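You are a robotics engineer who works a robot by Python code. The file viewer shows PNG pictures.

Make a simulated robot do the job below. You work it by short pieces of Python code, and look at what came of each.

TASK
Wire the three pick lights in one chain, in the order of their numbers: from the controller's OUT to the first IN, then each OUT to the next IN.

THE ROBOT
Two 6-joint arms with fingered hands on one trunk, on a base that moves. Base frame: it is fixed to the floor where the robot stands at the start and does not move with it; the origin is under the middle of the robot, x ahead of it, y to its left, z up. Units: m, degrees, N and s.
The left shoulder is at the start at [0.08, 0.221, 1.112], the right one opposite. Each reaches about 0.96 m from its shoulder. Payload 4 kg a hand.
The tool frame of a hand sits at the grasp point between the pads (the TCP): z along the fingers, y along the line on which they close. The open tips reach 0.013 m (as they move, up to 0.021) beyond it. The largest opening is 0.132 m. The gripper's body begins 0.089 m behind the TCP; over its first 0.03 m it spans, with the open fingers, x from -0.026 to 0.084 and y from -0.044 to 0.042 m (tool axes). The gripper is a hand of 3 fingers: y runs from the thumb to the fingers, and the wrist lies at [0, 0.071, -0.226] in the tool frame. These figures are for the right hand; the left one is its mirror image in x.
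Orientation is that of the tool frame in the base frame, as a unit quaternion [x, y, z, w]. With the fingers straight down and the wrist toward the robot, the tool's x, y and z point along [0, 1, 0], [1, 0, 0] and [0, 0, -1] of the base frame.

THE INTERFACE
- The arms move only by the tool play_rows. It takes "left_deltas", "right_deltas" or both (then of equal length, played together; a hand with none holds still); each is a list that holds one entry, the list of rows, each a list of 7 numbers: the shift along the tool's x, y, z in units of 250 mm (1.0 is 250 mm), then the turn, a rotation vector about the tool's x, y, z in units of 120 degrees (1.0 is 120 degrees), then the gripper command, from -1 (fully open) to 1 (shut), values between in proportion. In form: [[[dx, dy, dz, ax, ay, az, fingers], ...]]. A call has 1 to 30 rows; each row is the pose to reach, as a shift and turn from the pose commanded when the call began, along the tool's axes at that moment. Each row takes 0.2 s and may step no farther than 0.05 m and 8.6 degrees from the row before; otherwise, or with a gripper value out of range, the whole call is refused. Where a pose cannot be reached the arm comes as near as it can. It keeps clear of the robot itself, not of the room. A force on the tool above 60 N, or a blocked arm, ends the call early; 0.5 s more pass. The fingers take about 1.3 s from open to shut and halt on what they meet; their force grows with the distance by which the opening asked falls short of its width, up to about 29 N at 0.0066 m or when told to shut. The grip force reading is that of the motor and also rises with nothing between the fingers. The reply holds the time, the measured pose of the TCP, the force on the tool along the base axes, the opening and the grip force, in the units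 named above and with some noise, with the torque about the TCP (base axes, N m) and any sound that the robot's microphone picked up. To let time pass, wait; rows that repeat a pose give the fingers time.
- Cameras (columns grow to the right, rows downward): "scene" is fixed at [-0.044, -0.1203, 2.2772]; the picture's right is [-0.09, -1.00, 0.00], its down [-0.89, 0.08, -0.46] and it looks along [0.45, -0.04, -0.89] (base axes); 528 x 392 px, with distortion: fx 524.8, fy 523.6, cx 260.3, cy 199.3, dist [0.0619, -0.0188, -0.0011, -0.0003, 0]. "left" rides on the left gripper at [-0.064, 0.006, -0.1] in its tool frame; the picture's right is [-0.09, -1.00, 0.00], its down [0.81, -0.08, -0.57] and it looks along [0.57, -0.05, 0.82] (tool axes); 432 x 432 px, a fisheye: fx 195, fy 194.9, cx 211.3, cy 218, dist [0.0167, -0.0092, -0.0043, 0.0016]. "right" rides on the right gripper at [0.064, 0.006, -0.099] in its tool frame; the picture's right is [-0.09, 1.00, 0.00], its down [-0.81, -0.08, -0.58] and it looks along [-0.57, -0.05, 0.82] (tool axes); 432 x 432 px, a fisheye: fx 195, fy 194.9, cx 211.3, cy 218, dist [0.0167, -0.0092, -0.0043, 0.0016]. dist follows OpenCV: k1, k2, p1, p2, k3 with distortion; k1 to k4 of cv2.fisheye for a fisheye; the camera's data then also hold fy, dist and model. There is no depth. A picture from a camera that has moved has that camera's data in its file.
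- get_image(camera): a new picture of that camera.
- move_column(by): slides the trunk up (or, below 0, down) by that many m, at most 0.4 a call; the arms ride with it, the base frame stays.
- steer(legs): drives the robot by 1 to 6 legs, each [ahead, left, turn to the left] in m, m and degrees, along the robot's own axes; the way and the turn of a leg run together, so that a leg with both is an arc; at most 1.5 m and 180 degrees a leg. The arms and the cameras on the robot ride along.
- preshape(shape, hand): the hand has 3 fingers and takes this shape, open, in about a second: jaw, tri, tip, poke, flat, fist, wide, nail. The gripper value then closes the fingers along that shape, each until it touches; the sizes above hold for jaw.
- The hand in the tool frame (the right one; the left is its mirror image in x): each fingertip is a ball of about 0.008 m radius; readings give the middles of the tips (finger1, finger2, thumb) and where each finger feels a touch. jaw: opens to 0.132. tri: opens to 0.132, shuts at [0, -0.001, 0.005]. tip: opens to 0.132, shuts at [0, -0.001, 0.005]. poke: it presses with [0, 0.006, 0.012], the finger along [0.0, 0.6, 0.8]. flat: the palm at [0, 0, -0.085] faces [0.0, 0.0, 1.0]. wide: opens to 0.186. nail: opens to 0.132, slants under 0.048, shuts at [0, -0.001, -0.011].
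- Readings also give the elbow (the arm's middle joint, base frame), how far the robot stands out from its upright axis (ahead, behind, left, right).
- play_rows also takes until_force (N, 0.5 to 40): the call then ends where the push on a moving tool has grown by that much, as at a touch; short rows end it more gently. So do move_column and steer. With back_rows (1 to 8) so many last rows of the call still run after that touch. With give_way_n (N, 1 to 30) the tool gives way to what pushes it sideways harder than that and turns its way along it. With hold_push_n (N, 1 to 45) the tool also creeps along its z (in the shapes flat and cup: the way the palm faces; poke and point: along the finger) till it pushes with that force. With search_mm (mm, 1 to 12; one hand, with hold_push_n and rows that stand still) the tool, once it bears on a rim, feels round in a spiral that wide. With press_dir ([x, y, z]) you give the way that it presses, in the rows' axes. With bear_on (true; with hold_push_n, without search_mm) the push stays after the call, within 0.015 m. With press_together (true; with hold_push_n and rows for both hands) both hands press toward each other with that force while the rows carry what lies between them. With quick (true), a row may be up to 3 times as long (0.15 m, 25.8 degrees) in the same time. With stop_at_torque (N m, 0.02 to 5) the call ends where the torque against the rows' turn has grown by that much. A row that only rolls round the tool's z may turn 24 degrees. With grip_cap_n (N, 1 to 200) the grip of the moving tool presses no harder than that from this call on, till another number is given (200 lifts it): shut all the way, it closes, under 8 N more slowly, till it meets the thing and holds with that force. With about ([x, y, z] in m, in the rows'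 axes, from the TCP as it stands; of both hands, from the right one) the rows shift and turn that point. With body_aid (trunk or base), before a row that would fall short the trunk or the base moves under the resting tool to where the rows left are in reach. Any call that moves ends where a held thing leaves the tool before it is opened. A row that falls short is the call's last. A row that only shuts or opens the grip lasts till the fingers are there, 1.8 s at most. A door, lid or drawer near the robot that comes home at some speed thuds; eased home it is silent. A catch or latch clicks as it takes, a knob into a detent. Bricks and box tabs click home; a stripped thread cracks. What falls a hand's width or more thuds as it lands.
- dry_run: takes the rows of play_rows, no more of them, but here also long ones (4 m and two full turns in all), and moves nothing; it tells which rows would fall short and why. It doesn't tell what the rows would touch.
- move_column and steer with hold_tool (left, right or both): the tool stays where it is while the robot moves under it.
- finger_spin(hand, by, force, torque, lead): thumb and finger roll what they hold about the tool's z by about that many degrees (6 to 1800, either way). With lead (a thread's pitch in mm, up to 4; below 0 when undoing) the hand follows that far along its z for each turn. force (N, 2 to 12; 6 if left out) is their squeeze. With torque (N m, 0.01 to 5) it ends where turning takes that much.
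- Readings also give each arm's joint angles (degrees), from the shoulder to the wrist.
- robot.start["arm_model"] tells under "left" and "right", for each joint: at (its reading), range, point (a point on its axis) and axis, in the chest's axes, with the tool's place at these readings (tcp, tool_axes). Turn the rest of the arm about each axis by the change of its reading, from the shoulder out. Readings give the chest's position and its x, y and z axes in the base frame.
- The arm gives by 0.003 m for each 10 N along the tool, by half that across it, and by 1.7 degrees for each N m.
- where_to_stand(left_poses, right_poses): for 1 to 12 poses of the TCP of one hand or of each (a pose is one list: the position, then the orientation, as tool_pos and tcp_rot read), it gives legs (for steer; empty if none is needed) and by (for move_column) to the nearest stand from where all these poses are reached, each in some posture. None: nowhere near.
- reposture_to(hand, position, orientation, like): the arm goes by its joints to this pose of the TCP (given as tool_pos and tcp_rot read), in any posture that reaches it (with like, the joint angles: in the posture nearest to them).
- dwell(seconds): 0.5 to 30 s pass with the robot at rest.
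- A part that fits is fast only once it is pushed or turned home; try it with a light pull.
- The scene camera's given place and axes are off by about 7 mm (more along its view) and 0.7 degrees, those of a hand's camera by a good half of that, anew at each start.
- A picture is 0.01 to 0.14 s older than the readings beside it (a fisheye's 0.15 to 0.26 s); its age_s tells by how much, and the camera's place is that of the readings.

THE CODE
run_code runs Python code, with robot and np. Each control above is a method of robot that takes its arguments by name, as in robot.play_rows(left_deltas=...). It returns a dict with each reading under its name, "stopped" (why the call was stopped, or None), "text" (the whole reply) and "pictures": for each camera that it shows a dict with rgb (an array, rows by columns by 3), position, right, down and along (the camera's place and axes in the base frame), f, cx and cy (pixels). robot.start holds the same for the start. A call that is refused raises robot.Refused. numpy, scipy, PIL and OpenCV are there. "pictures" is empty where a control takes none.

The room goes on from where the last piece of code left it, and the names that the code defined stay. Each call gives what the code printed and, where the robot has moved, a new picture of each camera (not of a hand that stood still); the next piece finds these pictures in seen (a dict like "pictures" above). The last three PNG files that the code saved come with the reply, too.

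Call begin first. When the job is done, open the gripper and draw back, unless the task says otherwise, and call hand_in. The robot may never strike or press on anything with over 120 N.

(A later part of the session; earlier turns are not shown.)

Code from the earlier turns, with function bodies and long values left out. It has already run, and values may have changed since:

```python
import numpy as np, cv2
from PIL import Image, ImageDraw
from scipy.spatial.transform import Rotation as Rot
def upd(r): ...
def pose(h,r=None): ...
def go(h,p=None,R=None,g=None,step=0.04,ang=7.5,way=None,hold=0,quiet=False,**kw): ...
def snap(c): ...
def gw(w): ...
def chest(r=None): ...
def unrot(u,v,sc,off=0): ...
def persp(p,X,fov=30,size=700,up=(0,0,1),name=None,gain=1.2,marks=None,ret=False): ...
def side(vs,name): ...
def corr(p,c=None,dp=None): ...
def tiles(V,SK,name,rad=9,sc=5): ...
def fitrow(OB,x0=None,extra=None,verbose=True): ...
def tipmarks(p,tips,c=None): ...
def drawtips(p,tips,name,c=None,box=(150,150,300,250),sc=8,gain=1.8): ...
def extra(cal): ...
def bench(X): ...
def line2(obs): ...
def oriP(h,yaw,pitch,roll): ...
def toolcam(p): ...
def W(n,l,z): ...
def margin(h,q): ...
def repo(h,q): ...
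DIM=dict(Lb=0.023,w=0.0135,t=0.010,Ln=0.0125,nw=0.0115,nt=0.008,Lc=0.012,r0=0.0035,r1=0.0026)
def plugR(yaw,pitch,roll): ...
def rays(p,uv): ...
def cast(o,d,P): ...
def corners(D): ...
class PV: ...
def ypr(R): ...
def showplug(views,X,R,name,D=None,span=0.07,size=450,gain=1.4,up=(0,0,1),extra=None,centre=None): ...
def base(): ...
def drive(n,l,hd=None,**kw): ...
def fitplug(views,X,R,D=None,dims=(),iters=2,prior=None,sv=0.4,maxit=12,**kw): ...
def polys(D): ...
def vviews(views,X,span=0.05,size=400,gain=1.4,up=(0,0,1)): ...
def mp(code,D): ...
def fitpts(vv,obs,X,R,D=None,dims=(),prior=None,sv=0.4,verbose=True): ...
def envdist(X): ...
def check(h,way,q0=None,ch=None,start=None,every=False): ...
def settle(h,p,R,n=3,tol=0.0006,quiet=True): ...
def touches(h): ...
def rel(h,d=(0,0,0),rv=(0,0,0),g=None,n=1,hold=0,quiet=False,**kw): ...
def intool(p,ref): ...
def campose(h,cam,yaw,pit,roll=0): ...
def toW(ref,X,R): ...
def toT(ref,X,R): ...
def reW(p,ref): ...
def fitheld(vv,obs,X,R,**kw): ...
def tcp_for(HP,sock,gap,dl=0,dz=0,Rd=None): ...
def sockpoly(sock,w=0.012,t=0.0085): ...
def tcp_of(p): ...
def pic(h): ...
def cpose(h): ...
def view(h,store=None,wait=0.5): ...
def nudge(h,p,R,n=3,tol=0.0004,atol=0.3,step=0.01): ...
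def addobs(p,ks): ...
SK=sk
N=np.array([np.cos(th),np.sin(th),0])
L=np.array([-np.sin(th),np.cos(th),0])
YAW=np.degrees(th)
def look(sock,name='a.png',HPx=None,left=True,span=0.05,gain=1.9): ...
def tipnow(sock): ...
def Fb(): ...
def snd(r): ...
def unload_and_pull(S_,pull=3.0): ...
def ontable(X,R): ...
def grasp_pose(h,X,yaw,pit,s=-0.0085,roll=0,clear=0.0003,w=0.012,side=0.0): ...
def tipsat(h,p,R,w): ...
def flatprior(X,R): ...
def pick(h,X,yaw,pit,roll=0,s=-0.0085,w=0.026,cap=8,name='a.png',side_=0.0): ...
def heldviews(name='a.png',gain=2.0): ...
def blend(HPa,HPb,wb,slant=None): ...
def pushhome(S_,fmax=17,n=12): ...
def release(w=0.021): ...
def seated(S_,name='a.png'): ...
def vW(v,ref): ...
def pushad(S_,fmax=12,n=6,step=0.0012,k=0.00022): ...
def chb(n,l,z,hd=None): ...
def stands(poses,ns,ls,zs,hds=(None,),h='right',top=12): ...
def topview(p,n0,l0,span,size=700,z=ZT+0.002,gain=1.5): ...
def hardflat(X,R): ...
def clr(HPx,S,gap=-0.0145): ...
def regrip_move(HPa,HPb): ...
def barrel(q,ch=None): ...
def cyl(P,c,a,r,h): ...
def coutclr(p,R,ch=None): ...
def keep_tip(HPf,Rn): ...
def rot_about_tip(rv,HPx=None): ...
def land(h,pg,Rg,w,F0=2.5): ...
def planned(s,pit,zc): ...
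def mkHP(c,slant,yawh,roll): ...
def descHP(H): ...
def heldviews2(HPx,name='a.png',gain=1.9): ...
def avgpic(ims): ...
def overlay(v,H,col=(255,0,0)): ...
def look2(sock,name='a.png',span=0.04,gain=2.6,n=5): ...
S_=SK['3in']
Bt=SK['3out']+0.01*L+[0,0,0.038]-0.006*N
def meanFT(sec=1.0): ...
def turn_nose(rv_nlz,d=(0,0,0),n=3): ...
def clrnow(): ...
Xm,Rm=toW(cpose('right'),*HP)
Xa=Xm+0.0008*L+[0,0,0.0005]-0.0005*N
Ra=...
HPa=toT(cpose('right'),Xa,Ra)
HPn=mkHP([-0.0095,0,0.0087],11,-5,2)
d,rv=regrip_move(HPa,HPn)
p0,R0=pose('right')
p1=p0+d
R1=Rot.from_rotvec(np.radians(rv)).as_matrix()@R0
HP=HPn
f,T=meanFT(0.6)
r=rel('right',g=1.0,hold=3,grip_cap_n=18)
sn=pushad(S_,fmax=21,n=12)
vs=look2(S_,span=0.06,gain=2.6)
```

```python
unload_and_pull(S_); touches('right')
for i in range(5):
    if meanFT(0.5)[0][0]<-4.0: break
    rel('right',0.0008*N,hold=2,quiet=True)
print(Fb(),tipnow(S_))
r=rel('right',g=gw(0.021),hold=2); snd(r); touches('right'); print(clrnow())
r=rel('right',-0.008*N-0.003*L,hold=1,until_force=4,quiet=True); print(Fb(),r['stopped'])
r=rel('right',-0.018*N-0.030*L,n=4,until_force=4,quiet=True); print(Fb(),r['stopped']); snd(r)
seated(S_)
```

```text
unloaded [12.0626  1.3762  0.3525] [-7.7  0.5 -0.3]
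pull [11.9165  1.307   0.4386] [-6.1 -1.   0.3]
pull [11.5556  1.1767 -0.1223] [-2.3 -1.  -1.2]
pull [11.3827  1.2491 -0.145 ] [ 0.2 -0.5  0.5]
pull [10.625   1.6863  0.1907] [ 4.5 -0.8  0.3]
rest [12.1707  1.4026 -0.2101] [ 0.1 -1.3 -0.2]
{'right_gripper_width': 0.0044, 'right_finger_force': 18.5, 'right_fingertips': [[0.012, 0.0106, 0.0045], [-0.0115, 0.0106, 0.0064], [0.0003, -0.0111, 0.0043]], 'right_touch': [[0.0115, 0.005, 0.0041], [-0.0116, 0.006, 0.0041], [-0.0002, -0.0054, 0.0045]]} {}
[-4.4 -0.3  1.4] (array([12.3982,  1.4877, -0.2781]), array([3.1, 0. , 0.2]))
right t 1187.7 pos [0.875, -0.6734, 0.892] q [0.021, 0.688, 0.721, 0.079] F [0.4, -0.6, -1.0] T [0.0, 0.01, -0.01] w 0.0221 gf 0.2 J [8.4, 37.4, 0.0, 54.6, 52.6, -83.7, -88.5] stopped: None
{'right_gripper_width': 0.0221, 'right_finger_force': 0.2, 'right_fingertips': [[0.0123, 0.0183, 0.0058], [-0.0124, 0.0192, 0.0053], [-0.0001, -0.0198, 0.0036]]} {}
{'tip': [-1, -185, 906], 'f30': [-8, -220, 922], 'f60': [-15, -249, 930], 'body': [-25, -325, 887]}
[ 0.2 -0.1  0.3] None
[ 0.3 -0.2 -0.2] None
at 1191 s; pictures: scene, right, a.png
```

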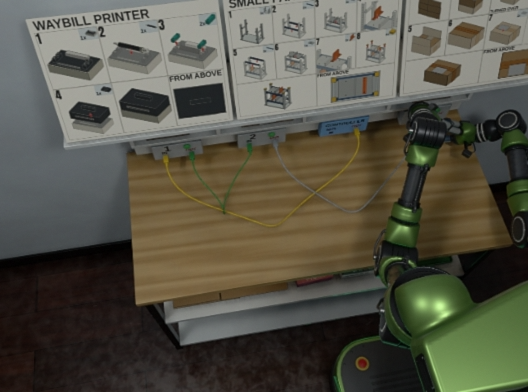

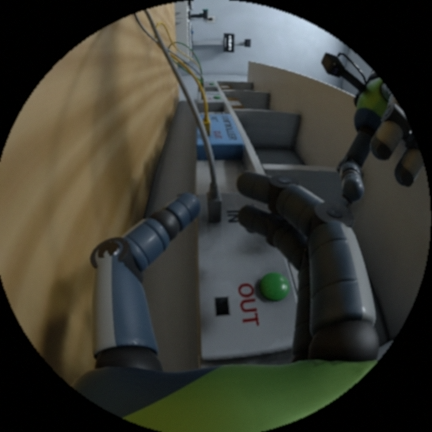

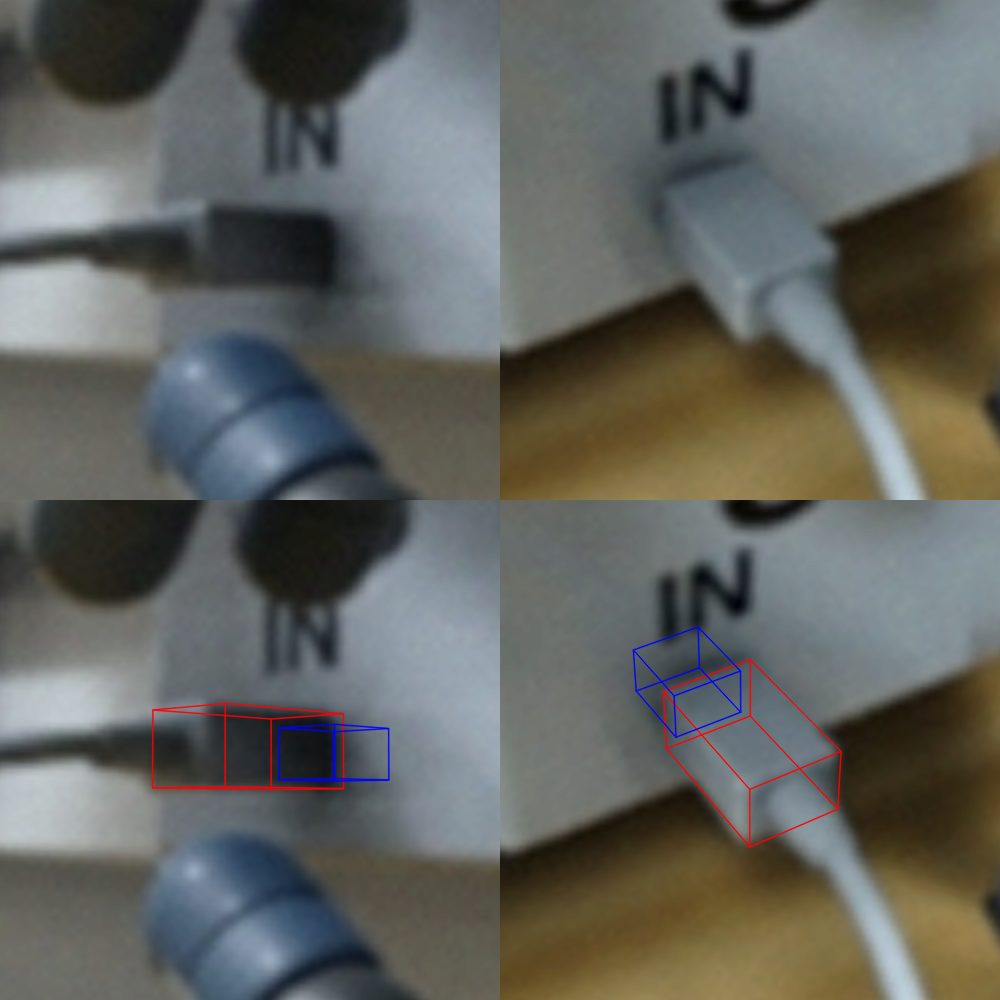

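```python
pl,Rl=pose('left')
wl=[(pl-0.07*N+0.08*L,Rl,None),(W(-0.22,0.06,1.02),oriP('left',-60,50,0),None)]
check('left',wl); r=go('left',way=wl); snd(r)
pr,Rr=pose('right')
r=go('right',pr-0.04*N-0.025*L,Rr,until_force=6); snd(r)
upd(robot.move_column(by=float(1.32-chest()[0][2]),hold_tool='both'))
wr=[(W(-0.14,-0.27,0.885),oriP('right',22,12,72),None),(W(-0.21,-0.28,0.875),oriP('right',48,12,53),None),(W(-0.26,-0.27,0.885),oriP('right',75,10,20),None),(W(-0.29,-0.25,0.95),oriP('right',75,20,5),None)]
check('right',wr)
```

```text
rows 9 end q [  11.   13.  134.   26.  -91. -134.] margin 12.623 @8; ikerr -0.000 @8; jump -6.527 @1; wrist 0.120 ledge@0; elbow 0.171 table@2; fore 0.209 ledge@0; tcp 0.098 face@0; cam 0.118 ledge@0;
left t 1193.3 pos [0.6575, -0.4496, 1.0195] q [0.785, -0.454, 0.364, 0.213] F [-0.3, -0.1, 0.4] T [-0.03, 0.02, -0.02] w 0.0302 gf 0.1 J [11.3, 13.0, 0.0, 134.8, 25.7, -91.0, -133.8] stopped: None
right t 1196.6 pos [0.8163, -0.7391, 0.8928] q [0.021, 0.688, 0.721, 0.079] F [-0.9, -0.5, -0.2] T [-0.02, 0.02, 0.0] w 0.0221 gf 0.1 J [15.5, 27.2, 0.0, 71.8, 53.2, -93.6, -87.3] stopped: None
rows 18 end q [  -3.    2.  134.   -0.  -97. -147.] margin 3.856 @8; ikerr -0.000 @8; jump -7.821 @15; wrist 0.081 ledge@9; elbow 0.219 table@11; fore 0.181 ledge@6; tcp 0.094 table@8; cam 0.085 table@0;
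at 1198 s; pictures: scene, right, left
```

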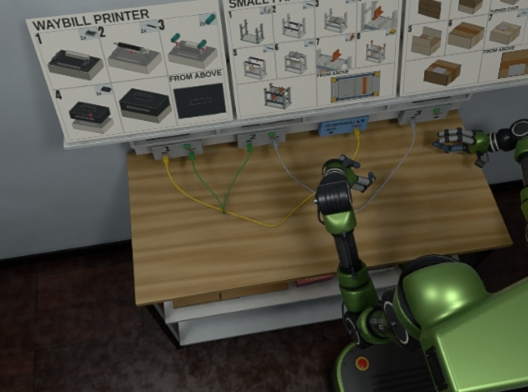

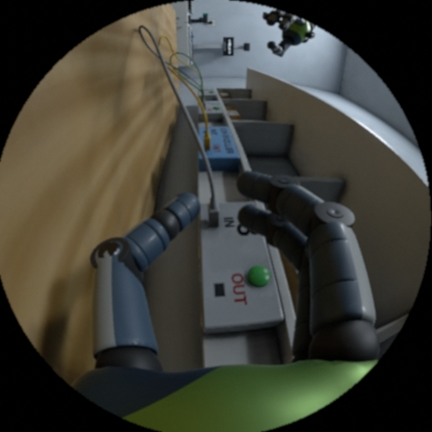

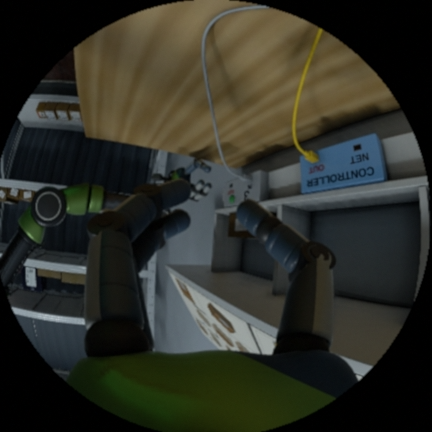

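```python
r=go('right',way=wr); snd(r)
Rl=oriP('left',-60,48,0)
wl=[(W(-0.13,-0.03,1.01),Rl,None)]; check('left',wl); go('left',way=wl)
insp={}
def inspect_sock(names):
    upd(robot.dwell(seconds=0.6)); b=corr(avgpic([pic('left') for i in range(4)]))
    for nm in names: insp[nm]=b
inspect_sock(['cout'])
showplug([insp['cout']],SK['cout']-N*DIM['Lb']/2,plugR(YAW,0,0),'a.png',span=0.09,size=450,gain=1.7)
```

```text
right t 1202.4 pos [0.6142, -0.763, 0.9512] q [-0.592, 0.786, 0.139, 0.111] F [0.4, -0.9, 0.7] T [-0.03, -0.05, 0.01] w 0.022 gf 0.0 J [-3.3, 2.1, 0.0, 135.2, -0.1, -97.8, -147.6] stopped: None
rows 4 end q [  -4.   16.  115.   12.  -72. -131.] margin 20.123 @0; ikerr -0.000 @1; jump -4.511 @3; wrist 0.150 ledge@3; elbow 0.227 table@3; fore 0.246 ledge@3; tcp 0.129 ledge@3; cam 0.123 ledge@3;
left t 1203.8 pos [0.7553, -0.5319, 1.0126] q [0.791, -0.456, 0.353, 0.203] F [-0.9, 0.2, 0.2] T [-0.03, 0.01, 0.01] w 0.0302 gf 0.1 J [-4.3, 15.7, 0.0, 115.5, 12.0, -72.8, -130.5] stopped: None
at 1204 s; pictures: scene, right, left, a.png
```

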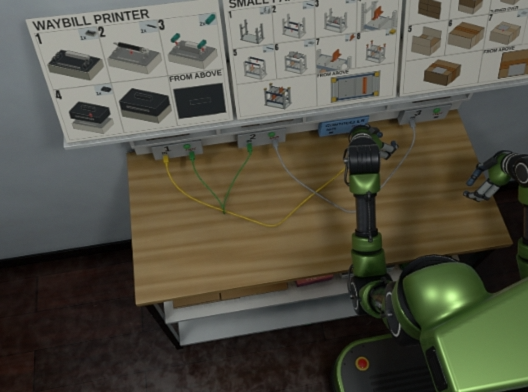

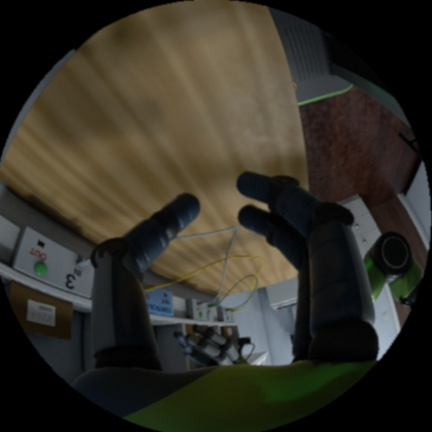

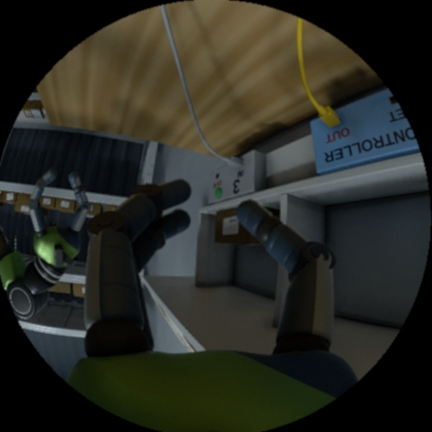

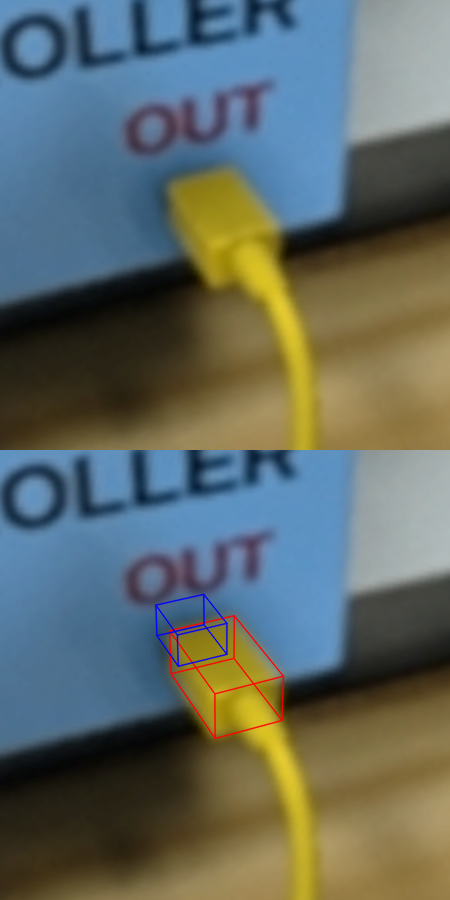

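```python
drive(-0.775,0.19,hd=base()[1]); print(bench(pose('left')[0]),bench(pose('right')[0]))
inspect_sock(['2out','2in'])
go('left',W(-0.14,0.40,1.01),Rl,quiet=True)
drive(-0.775,0.32,hd=base()[1]); print(bench(pose('left')[0]),bench(pose('right')[0]))
inspect_sock(['1out','1in'])
ims=[]
for nm in ['2out','2in','1out','1in']:
    showplug([insp[nm]],SK[nm]-N*DIM['Lb']/2,plugR(YAW,0,0),'tmp_%s.jpg'%nm,span=0.08,size=380,gain=1.7); ims.append(np.array(Image.open('tmp_%s.jpg'%nm)))
Image.fromarray(np.hstack(ims)).save('a.png')
```

```text
base [-0.7735  0.1786] 5.9 None [0.686, 0.29, 0.299, 0.295]
[-0.1421  0.2567  1.0117] [-0.303   0.039   0.9528]
base [-0.7747  0.3268] 6.0 None [0.688, 0.29, 0.39, 0.295]
[-0.1427  0.5419  1.0118] [-0.3061  0.1814  0.9511]
at 1211 s; pictures: scene, right, left, a.png
```

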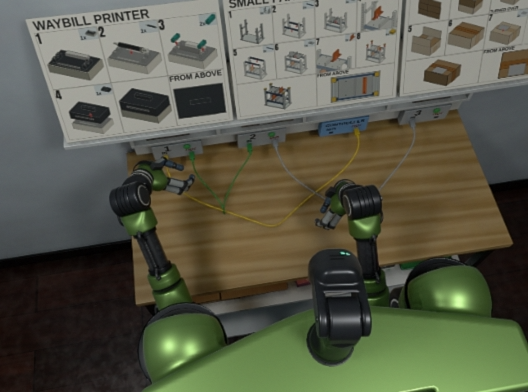

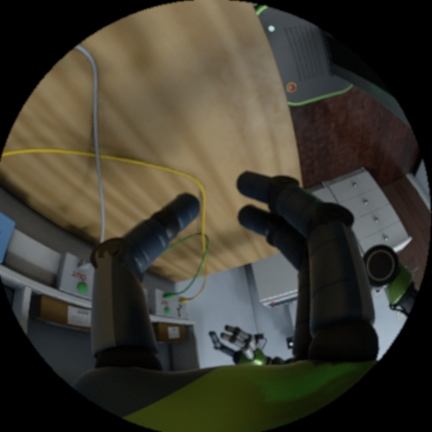

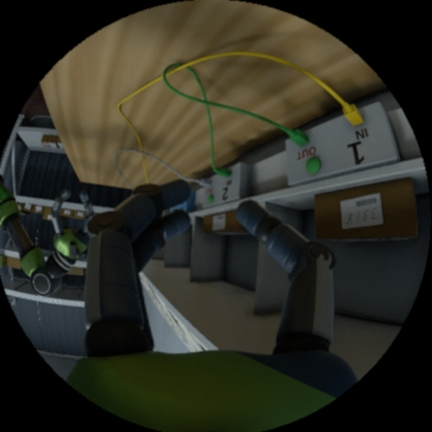

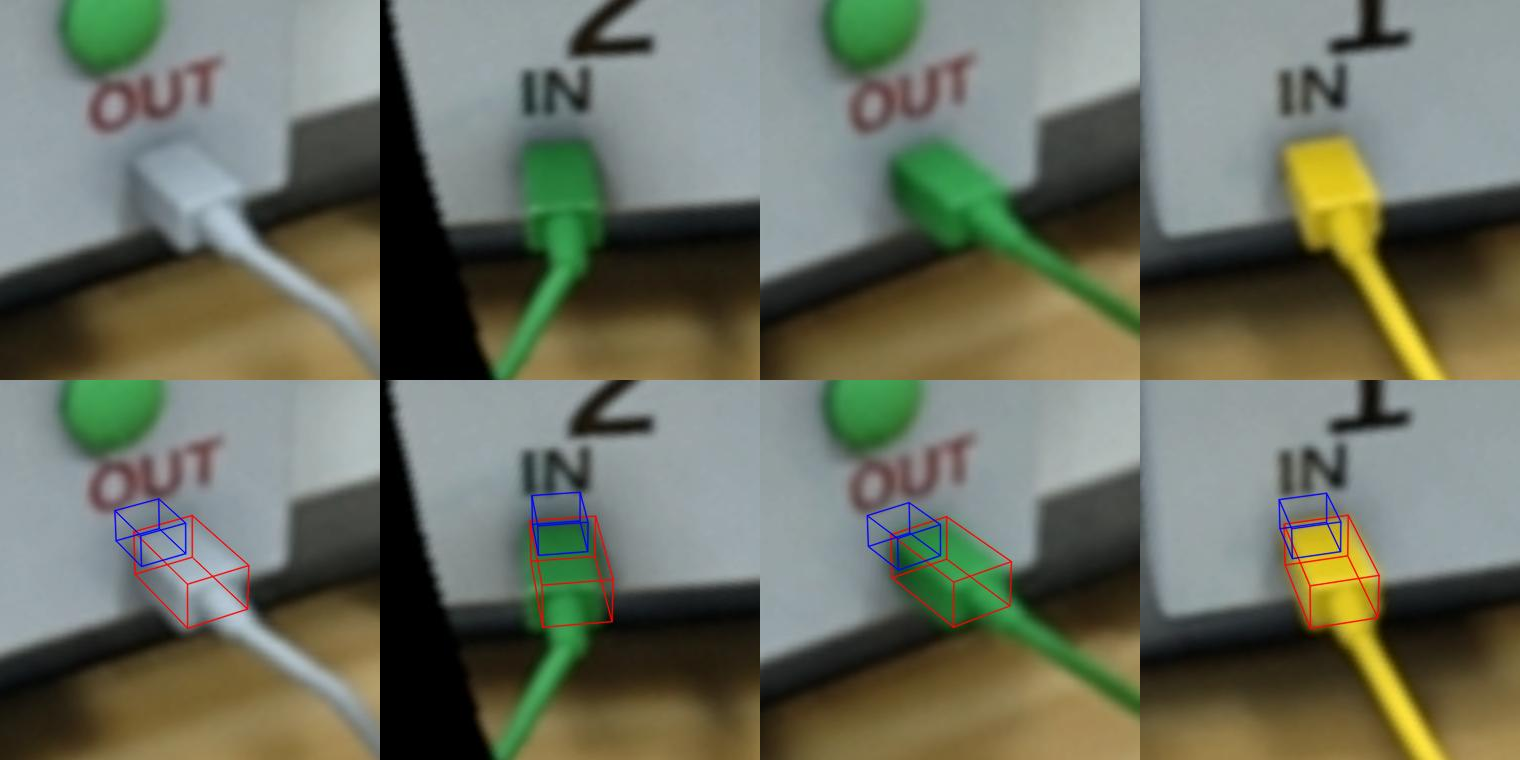

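```python
wl=[(W(-0.24,0.58,1.02),Rl,None)]; check('left',wl); go('left',way=wl,quiet=True)
drive(-0.83,0.33,hd=base()[1])
for h in ('left','right'):
    r=rel(h,g=-1.0,hold=2); snd(r)
r=upd(robot.dwell(seconds=3)); snd(r)
print(bench(pose('left')[0]),bench(pose('right')[0])); touches('left'); touches('right')
sc=snap('scene')
Image.fromarray(cv2.resize(sc['rgb'][90:310,110:520],None,fx=3,fy=3,interpolation=cv2.INTER_CUBIC)).save('a.png')
s0=robot.start['pictures']['scene']['rgb']
Image.fromarray(np.hstack([s0,sc['rgb']])).save('b.png')
```

```text
rows 3 end q [  25.    9.  127.   35.  -86. -148.] margin 20.170 @2; ikerr -0.000 @2; jump -5.003 @1; wrist 0.196 ledge@0; elbow 0.240 table@0; fore 0.284 ledge@0; tcp 0.138 ledge@0; cam 0.148 ledge@0;
base [-0.8291  0.3262] 6.1 None [0.591, 0.29, 0.429, 0.296]
left t 1216.1 pos [0.536, 0.0661, 1.0192] q [0.792, -0.457, 0.35, 0.203] F [0.0, -0.2, -0.9] T [0.01, 0.01, 0.02] w 0.1318 gf 0.0 J [24.8, 8.5, 0.0, 127.5, 35.2, -86.0, -148.0] stopped: None
right t 1217.7 pos [0.5073, -0.3378, 0.9506] q [-0.591, 0.787, 0.139, 0.112] F [-0.2, -0.7, -0.1] T [0.0, -0.02, 0.02] w 0.1308 gf 0.1 J [-3.2, 2.1, 0.0, 135.3, 0.0, -97.9, -147.6] stopped: None
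[-0.296   0.5832  1.0192] [-0.36    0.1834  0.9506]
{'left_gripper_width': 0.1318, 'left_finger_force': 0.0, 'left_fingertips': [[-0.0114, 0.0739, 0.0049], [0.0122, 0.0741, 0.0054], [0.0002, -0.0754, 0.0039]]} {}
{'right_gripper_width': 0.1308, 'right_finger_force': 0.0, 'right_fingertips': [[0.0116, 0.0742, 0.0048], [-0.012, 0.074, 0.0044], [0.0003, -0.0755, 0.0038]]} {}
at 1221 s; pictures: scene, right, left, a.png, b.png
```

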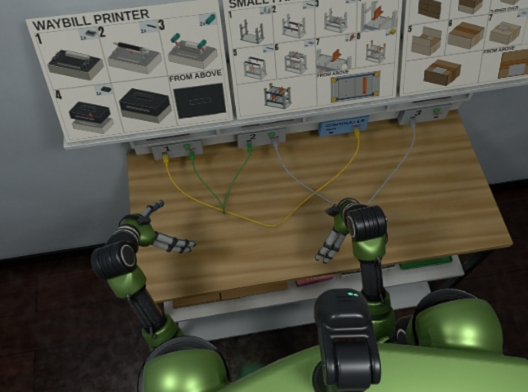

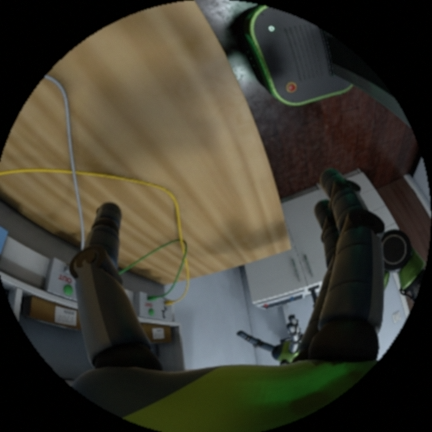

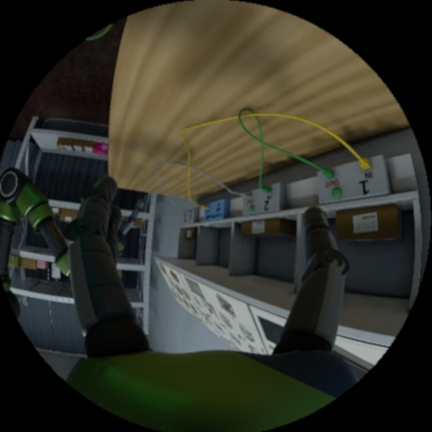

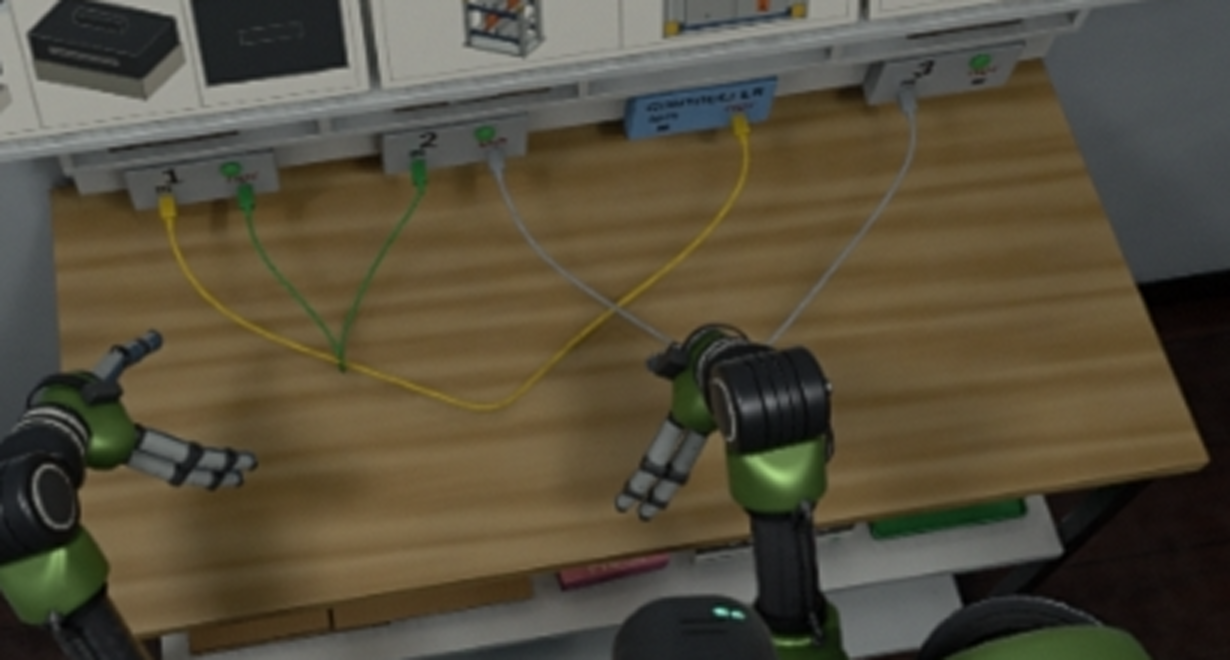

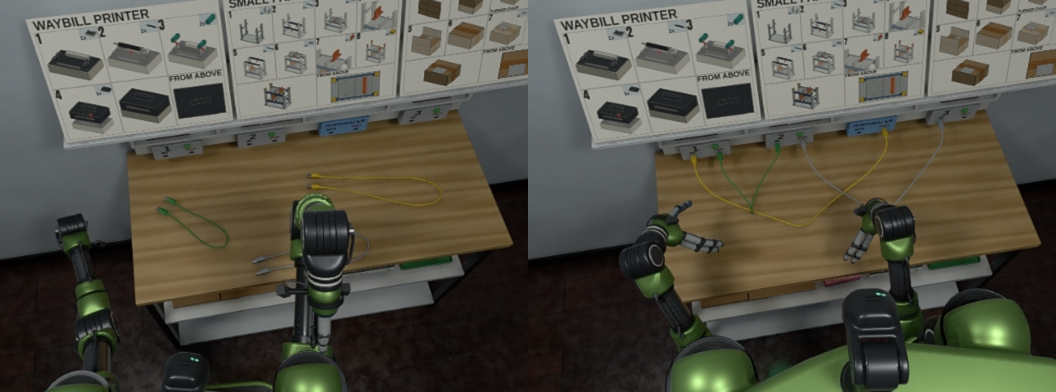

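Request:
hand_in()

```text
Handed in.
```

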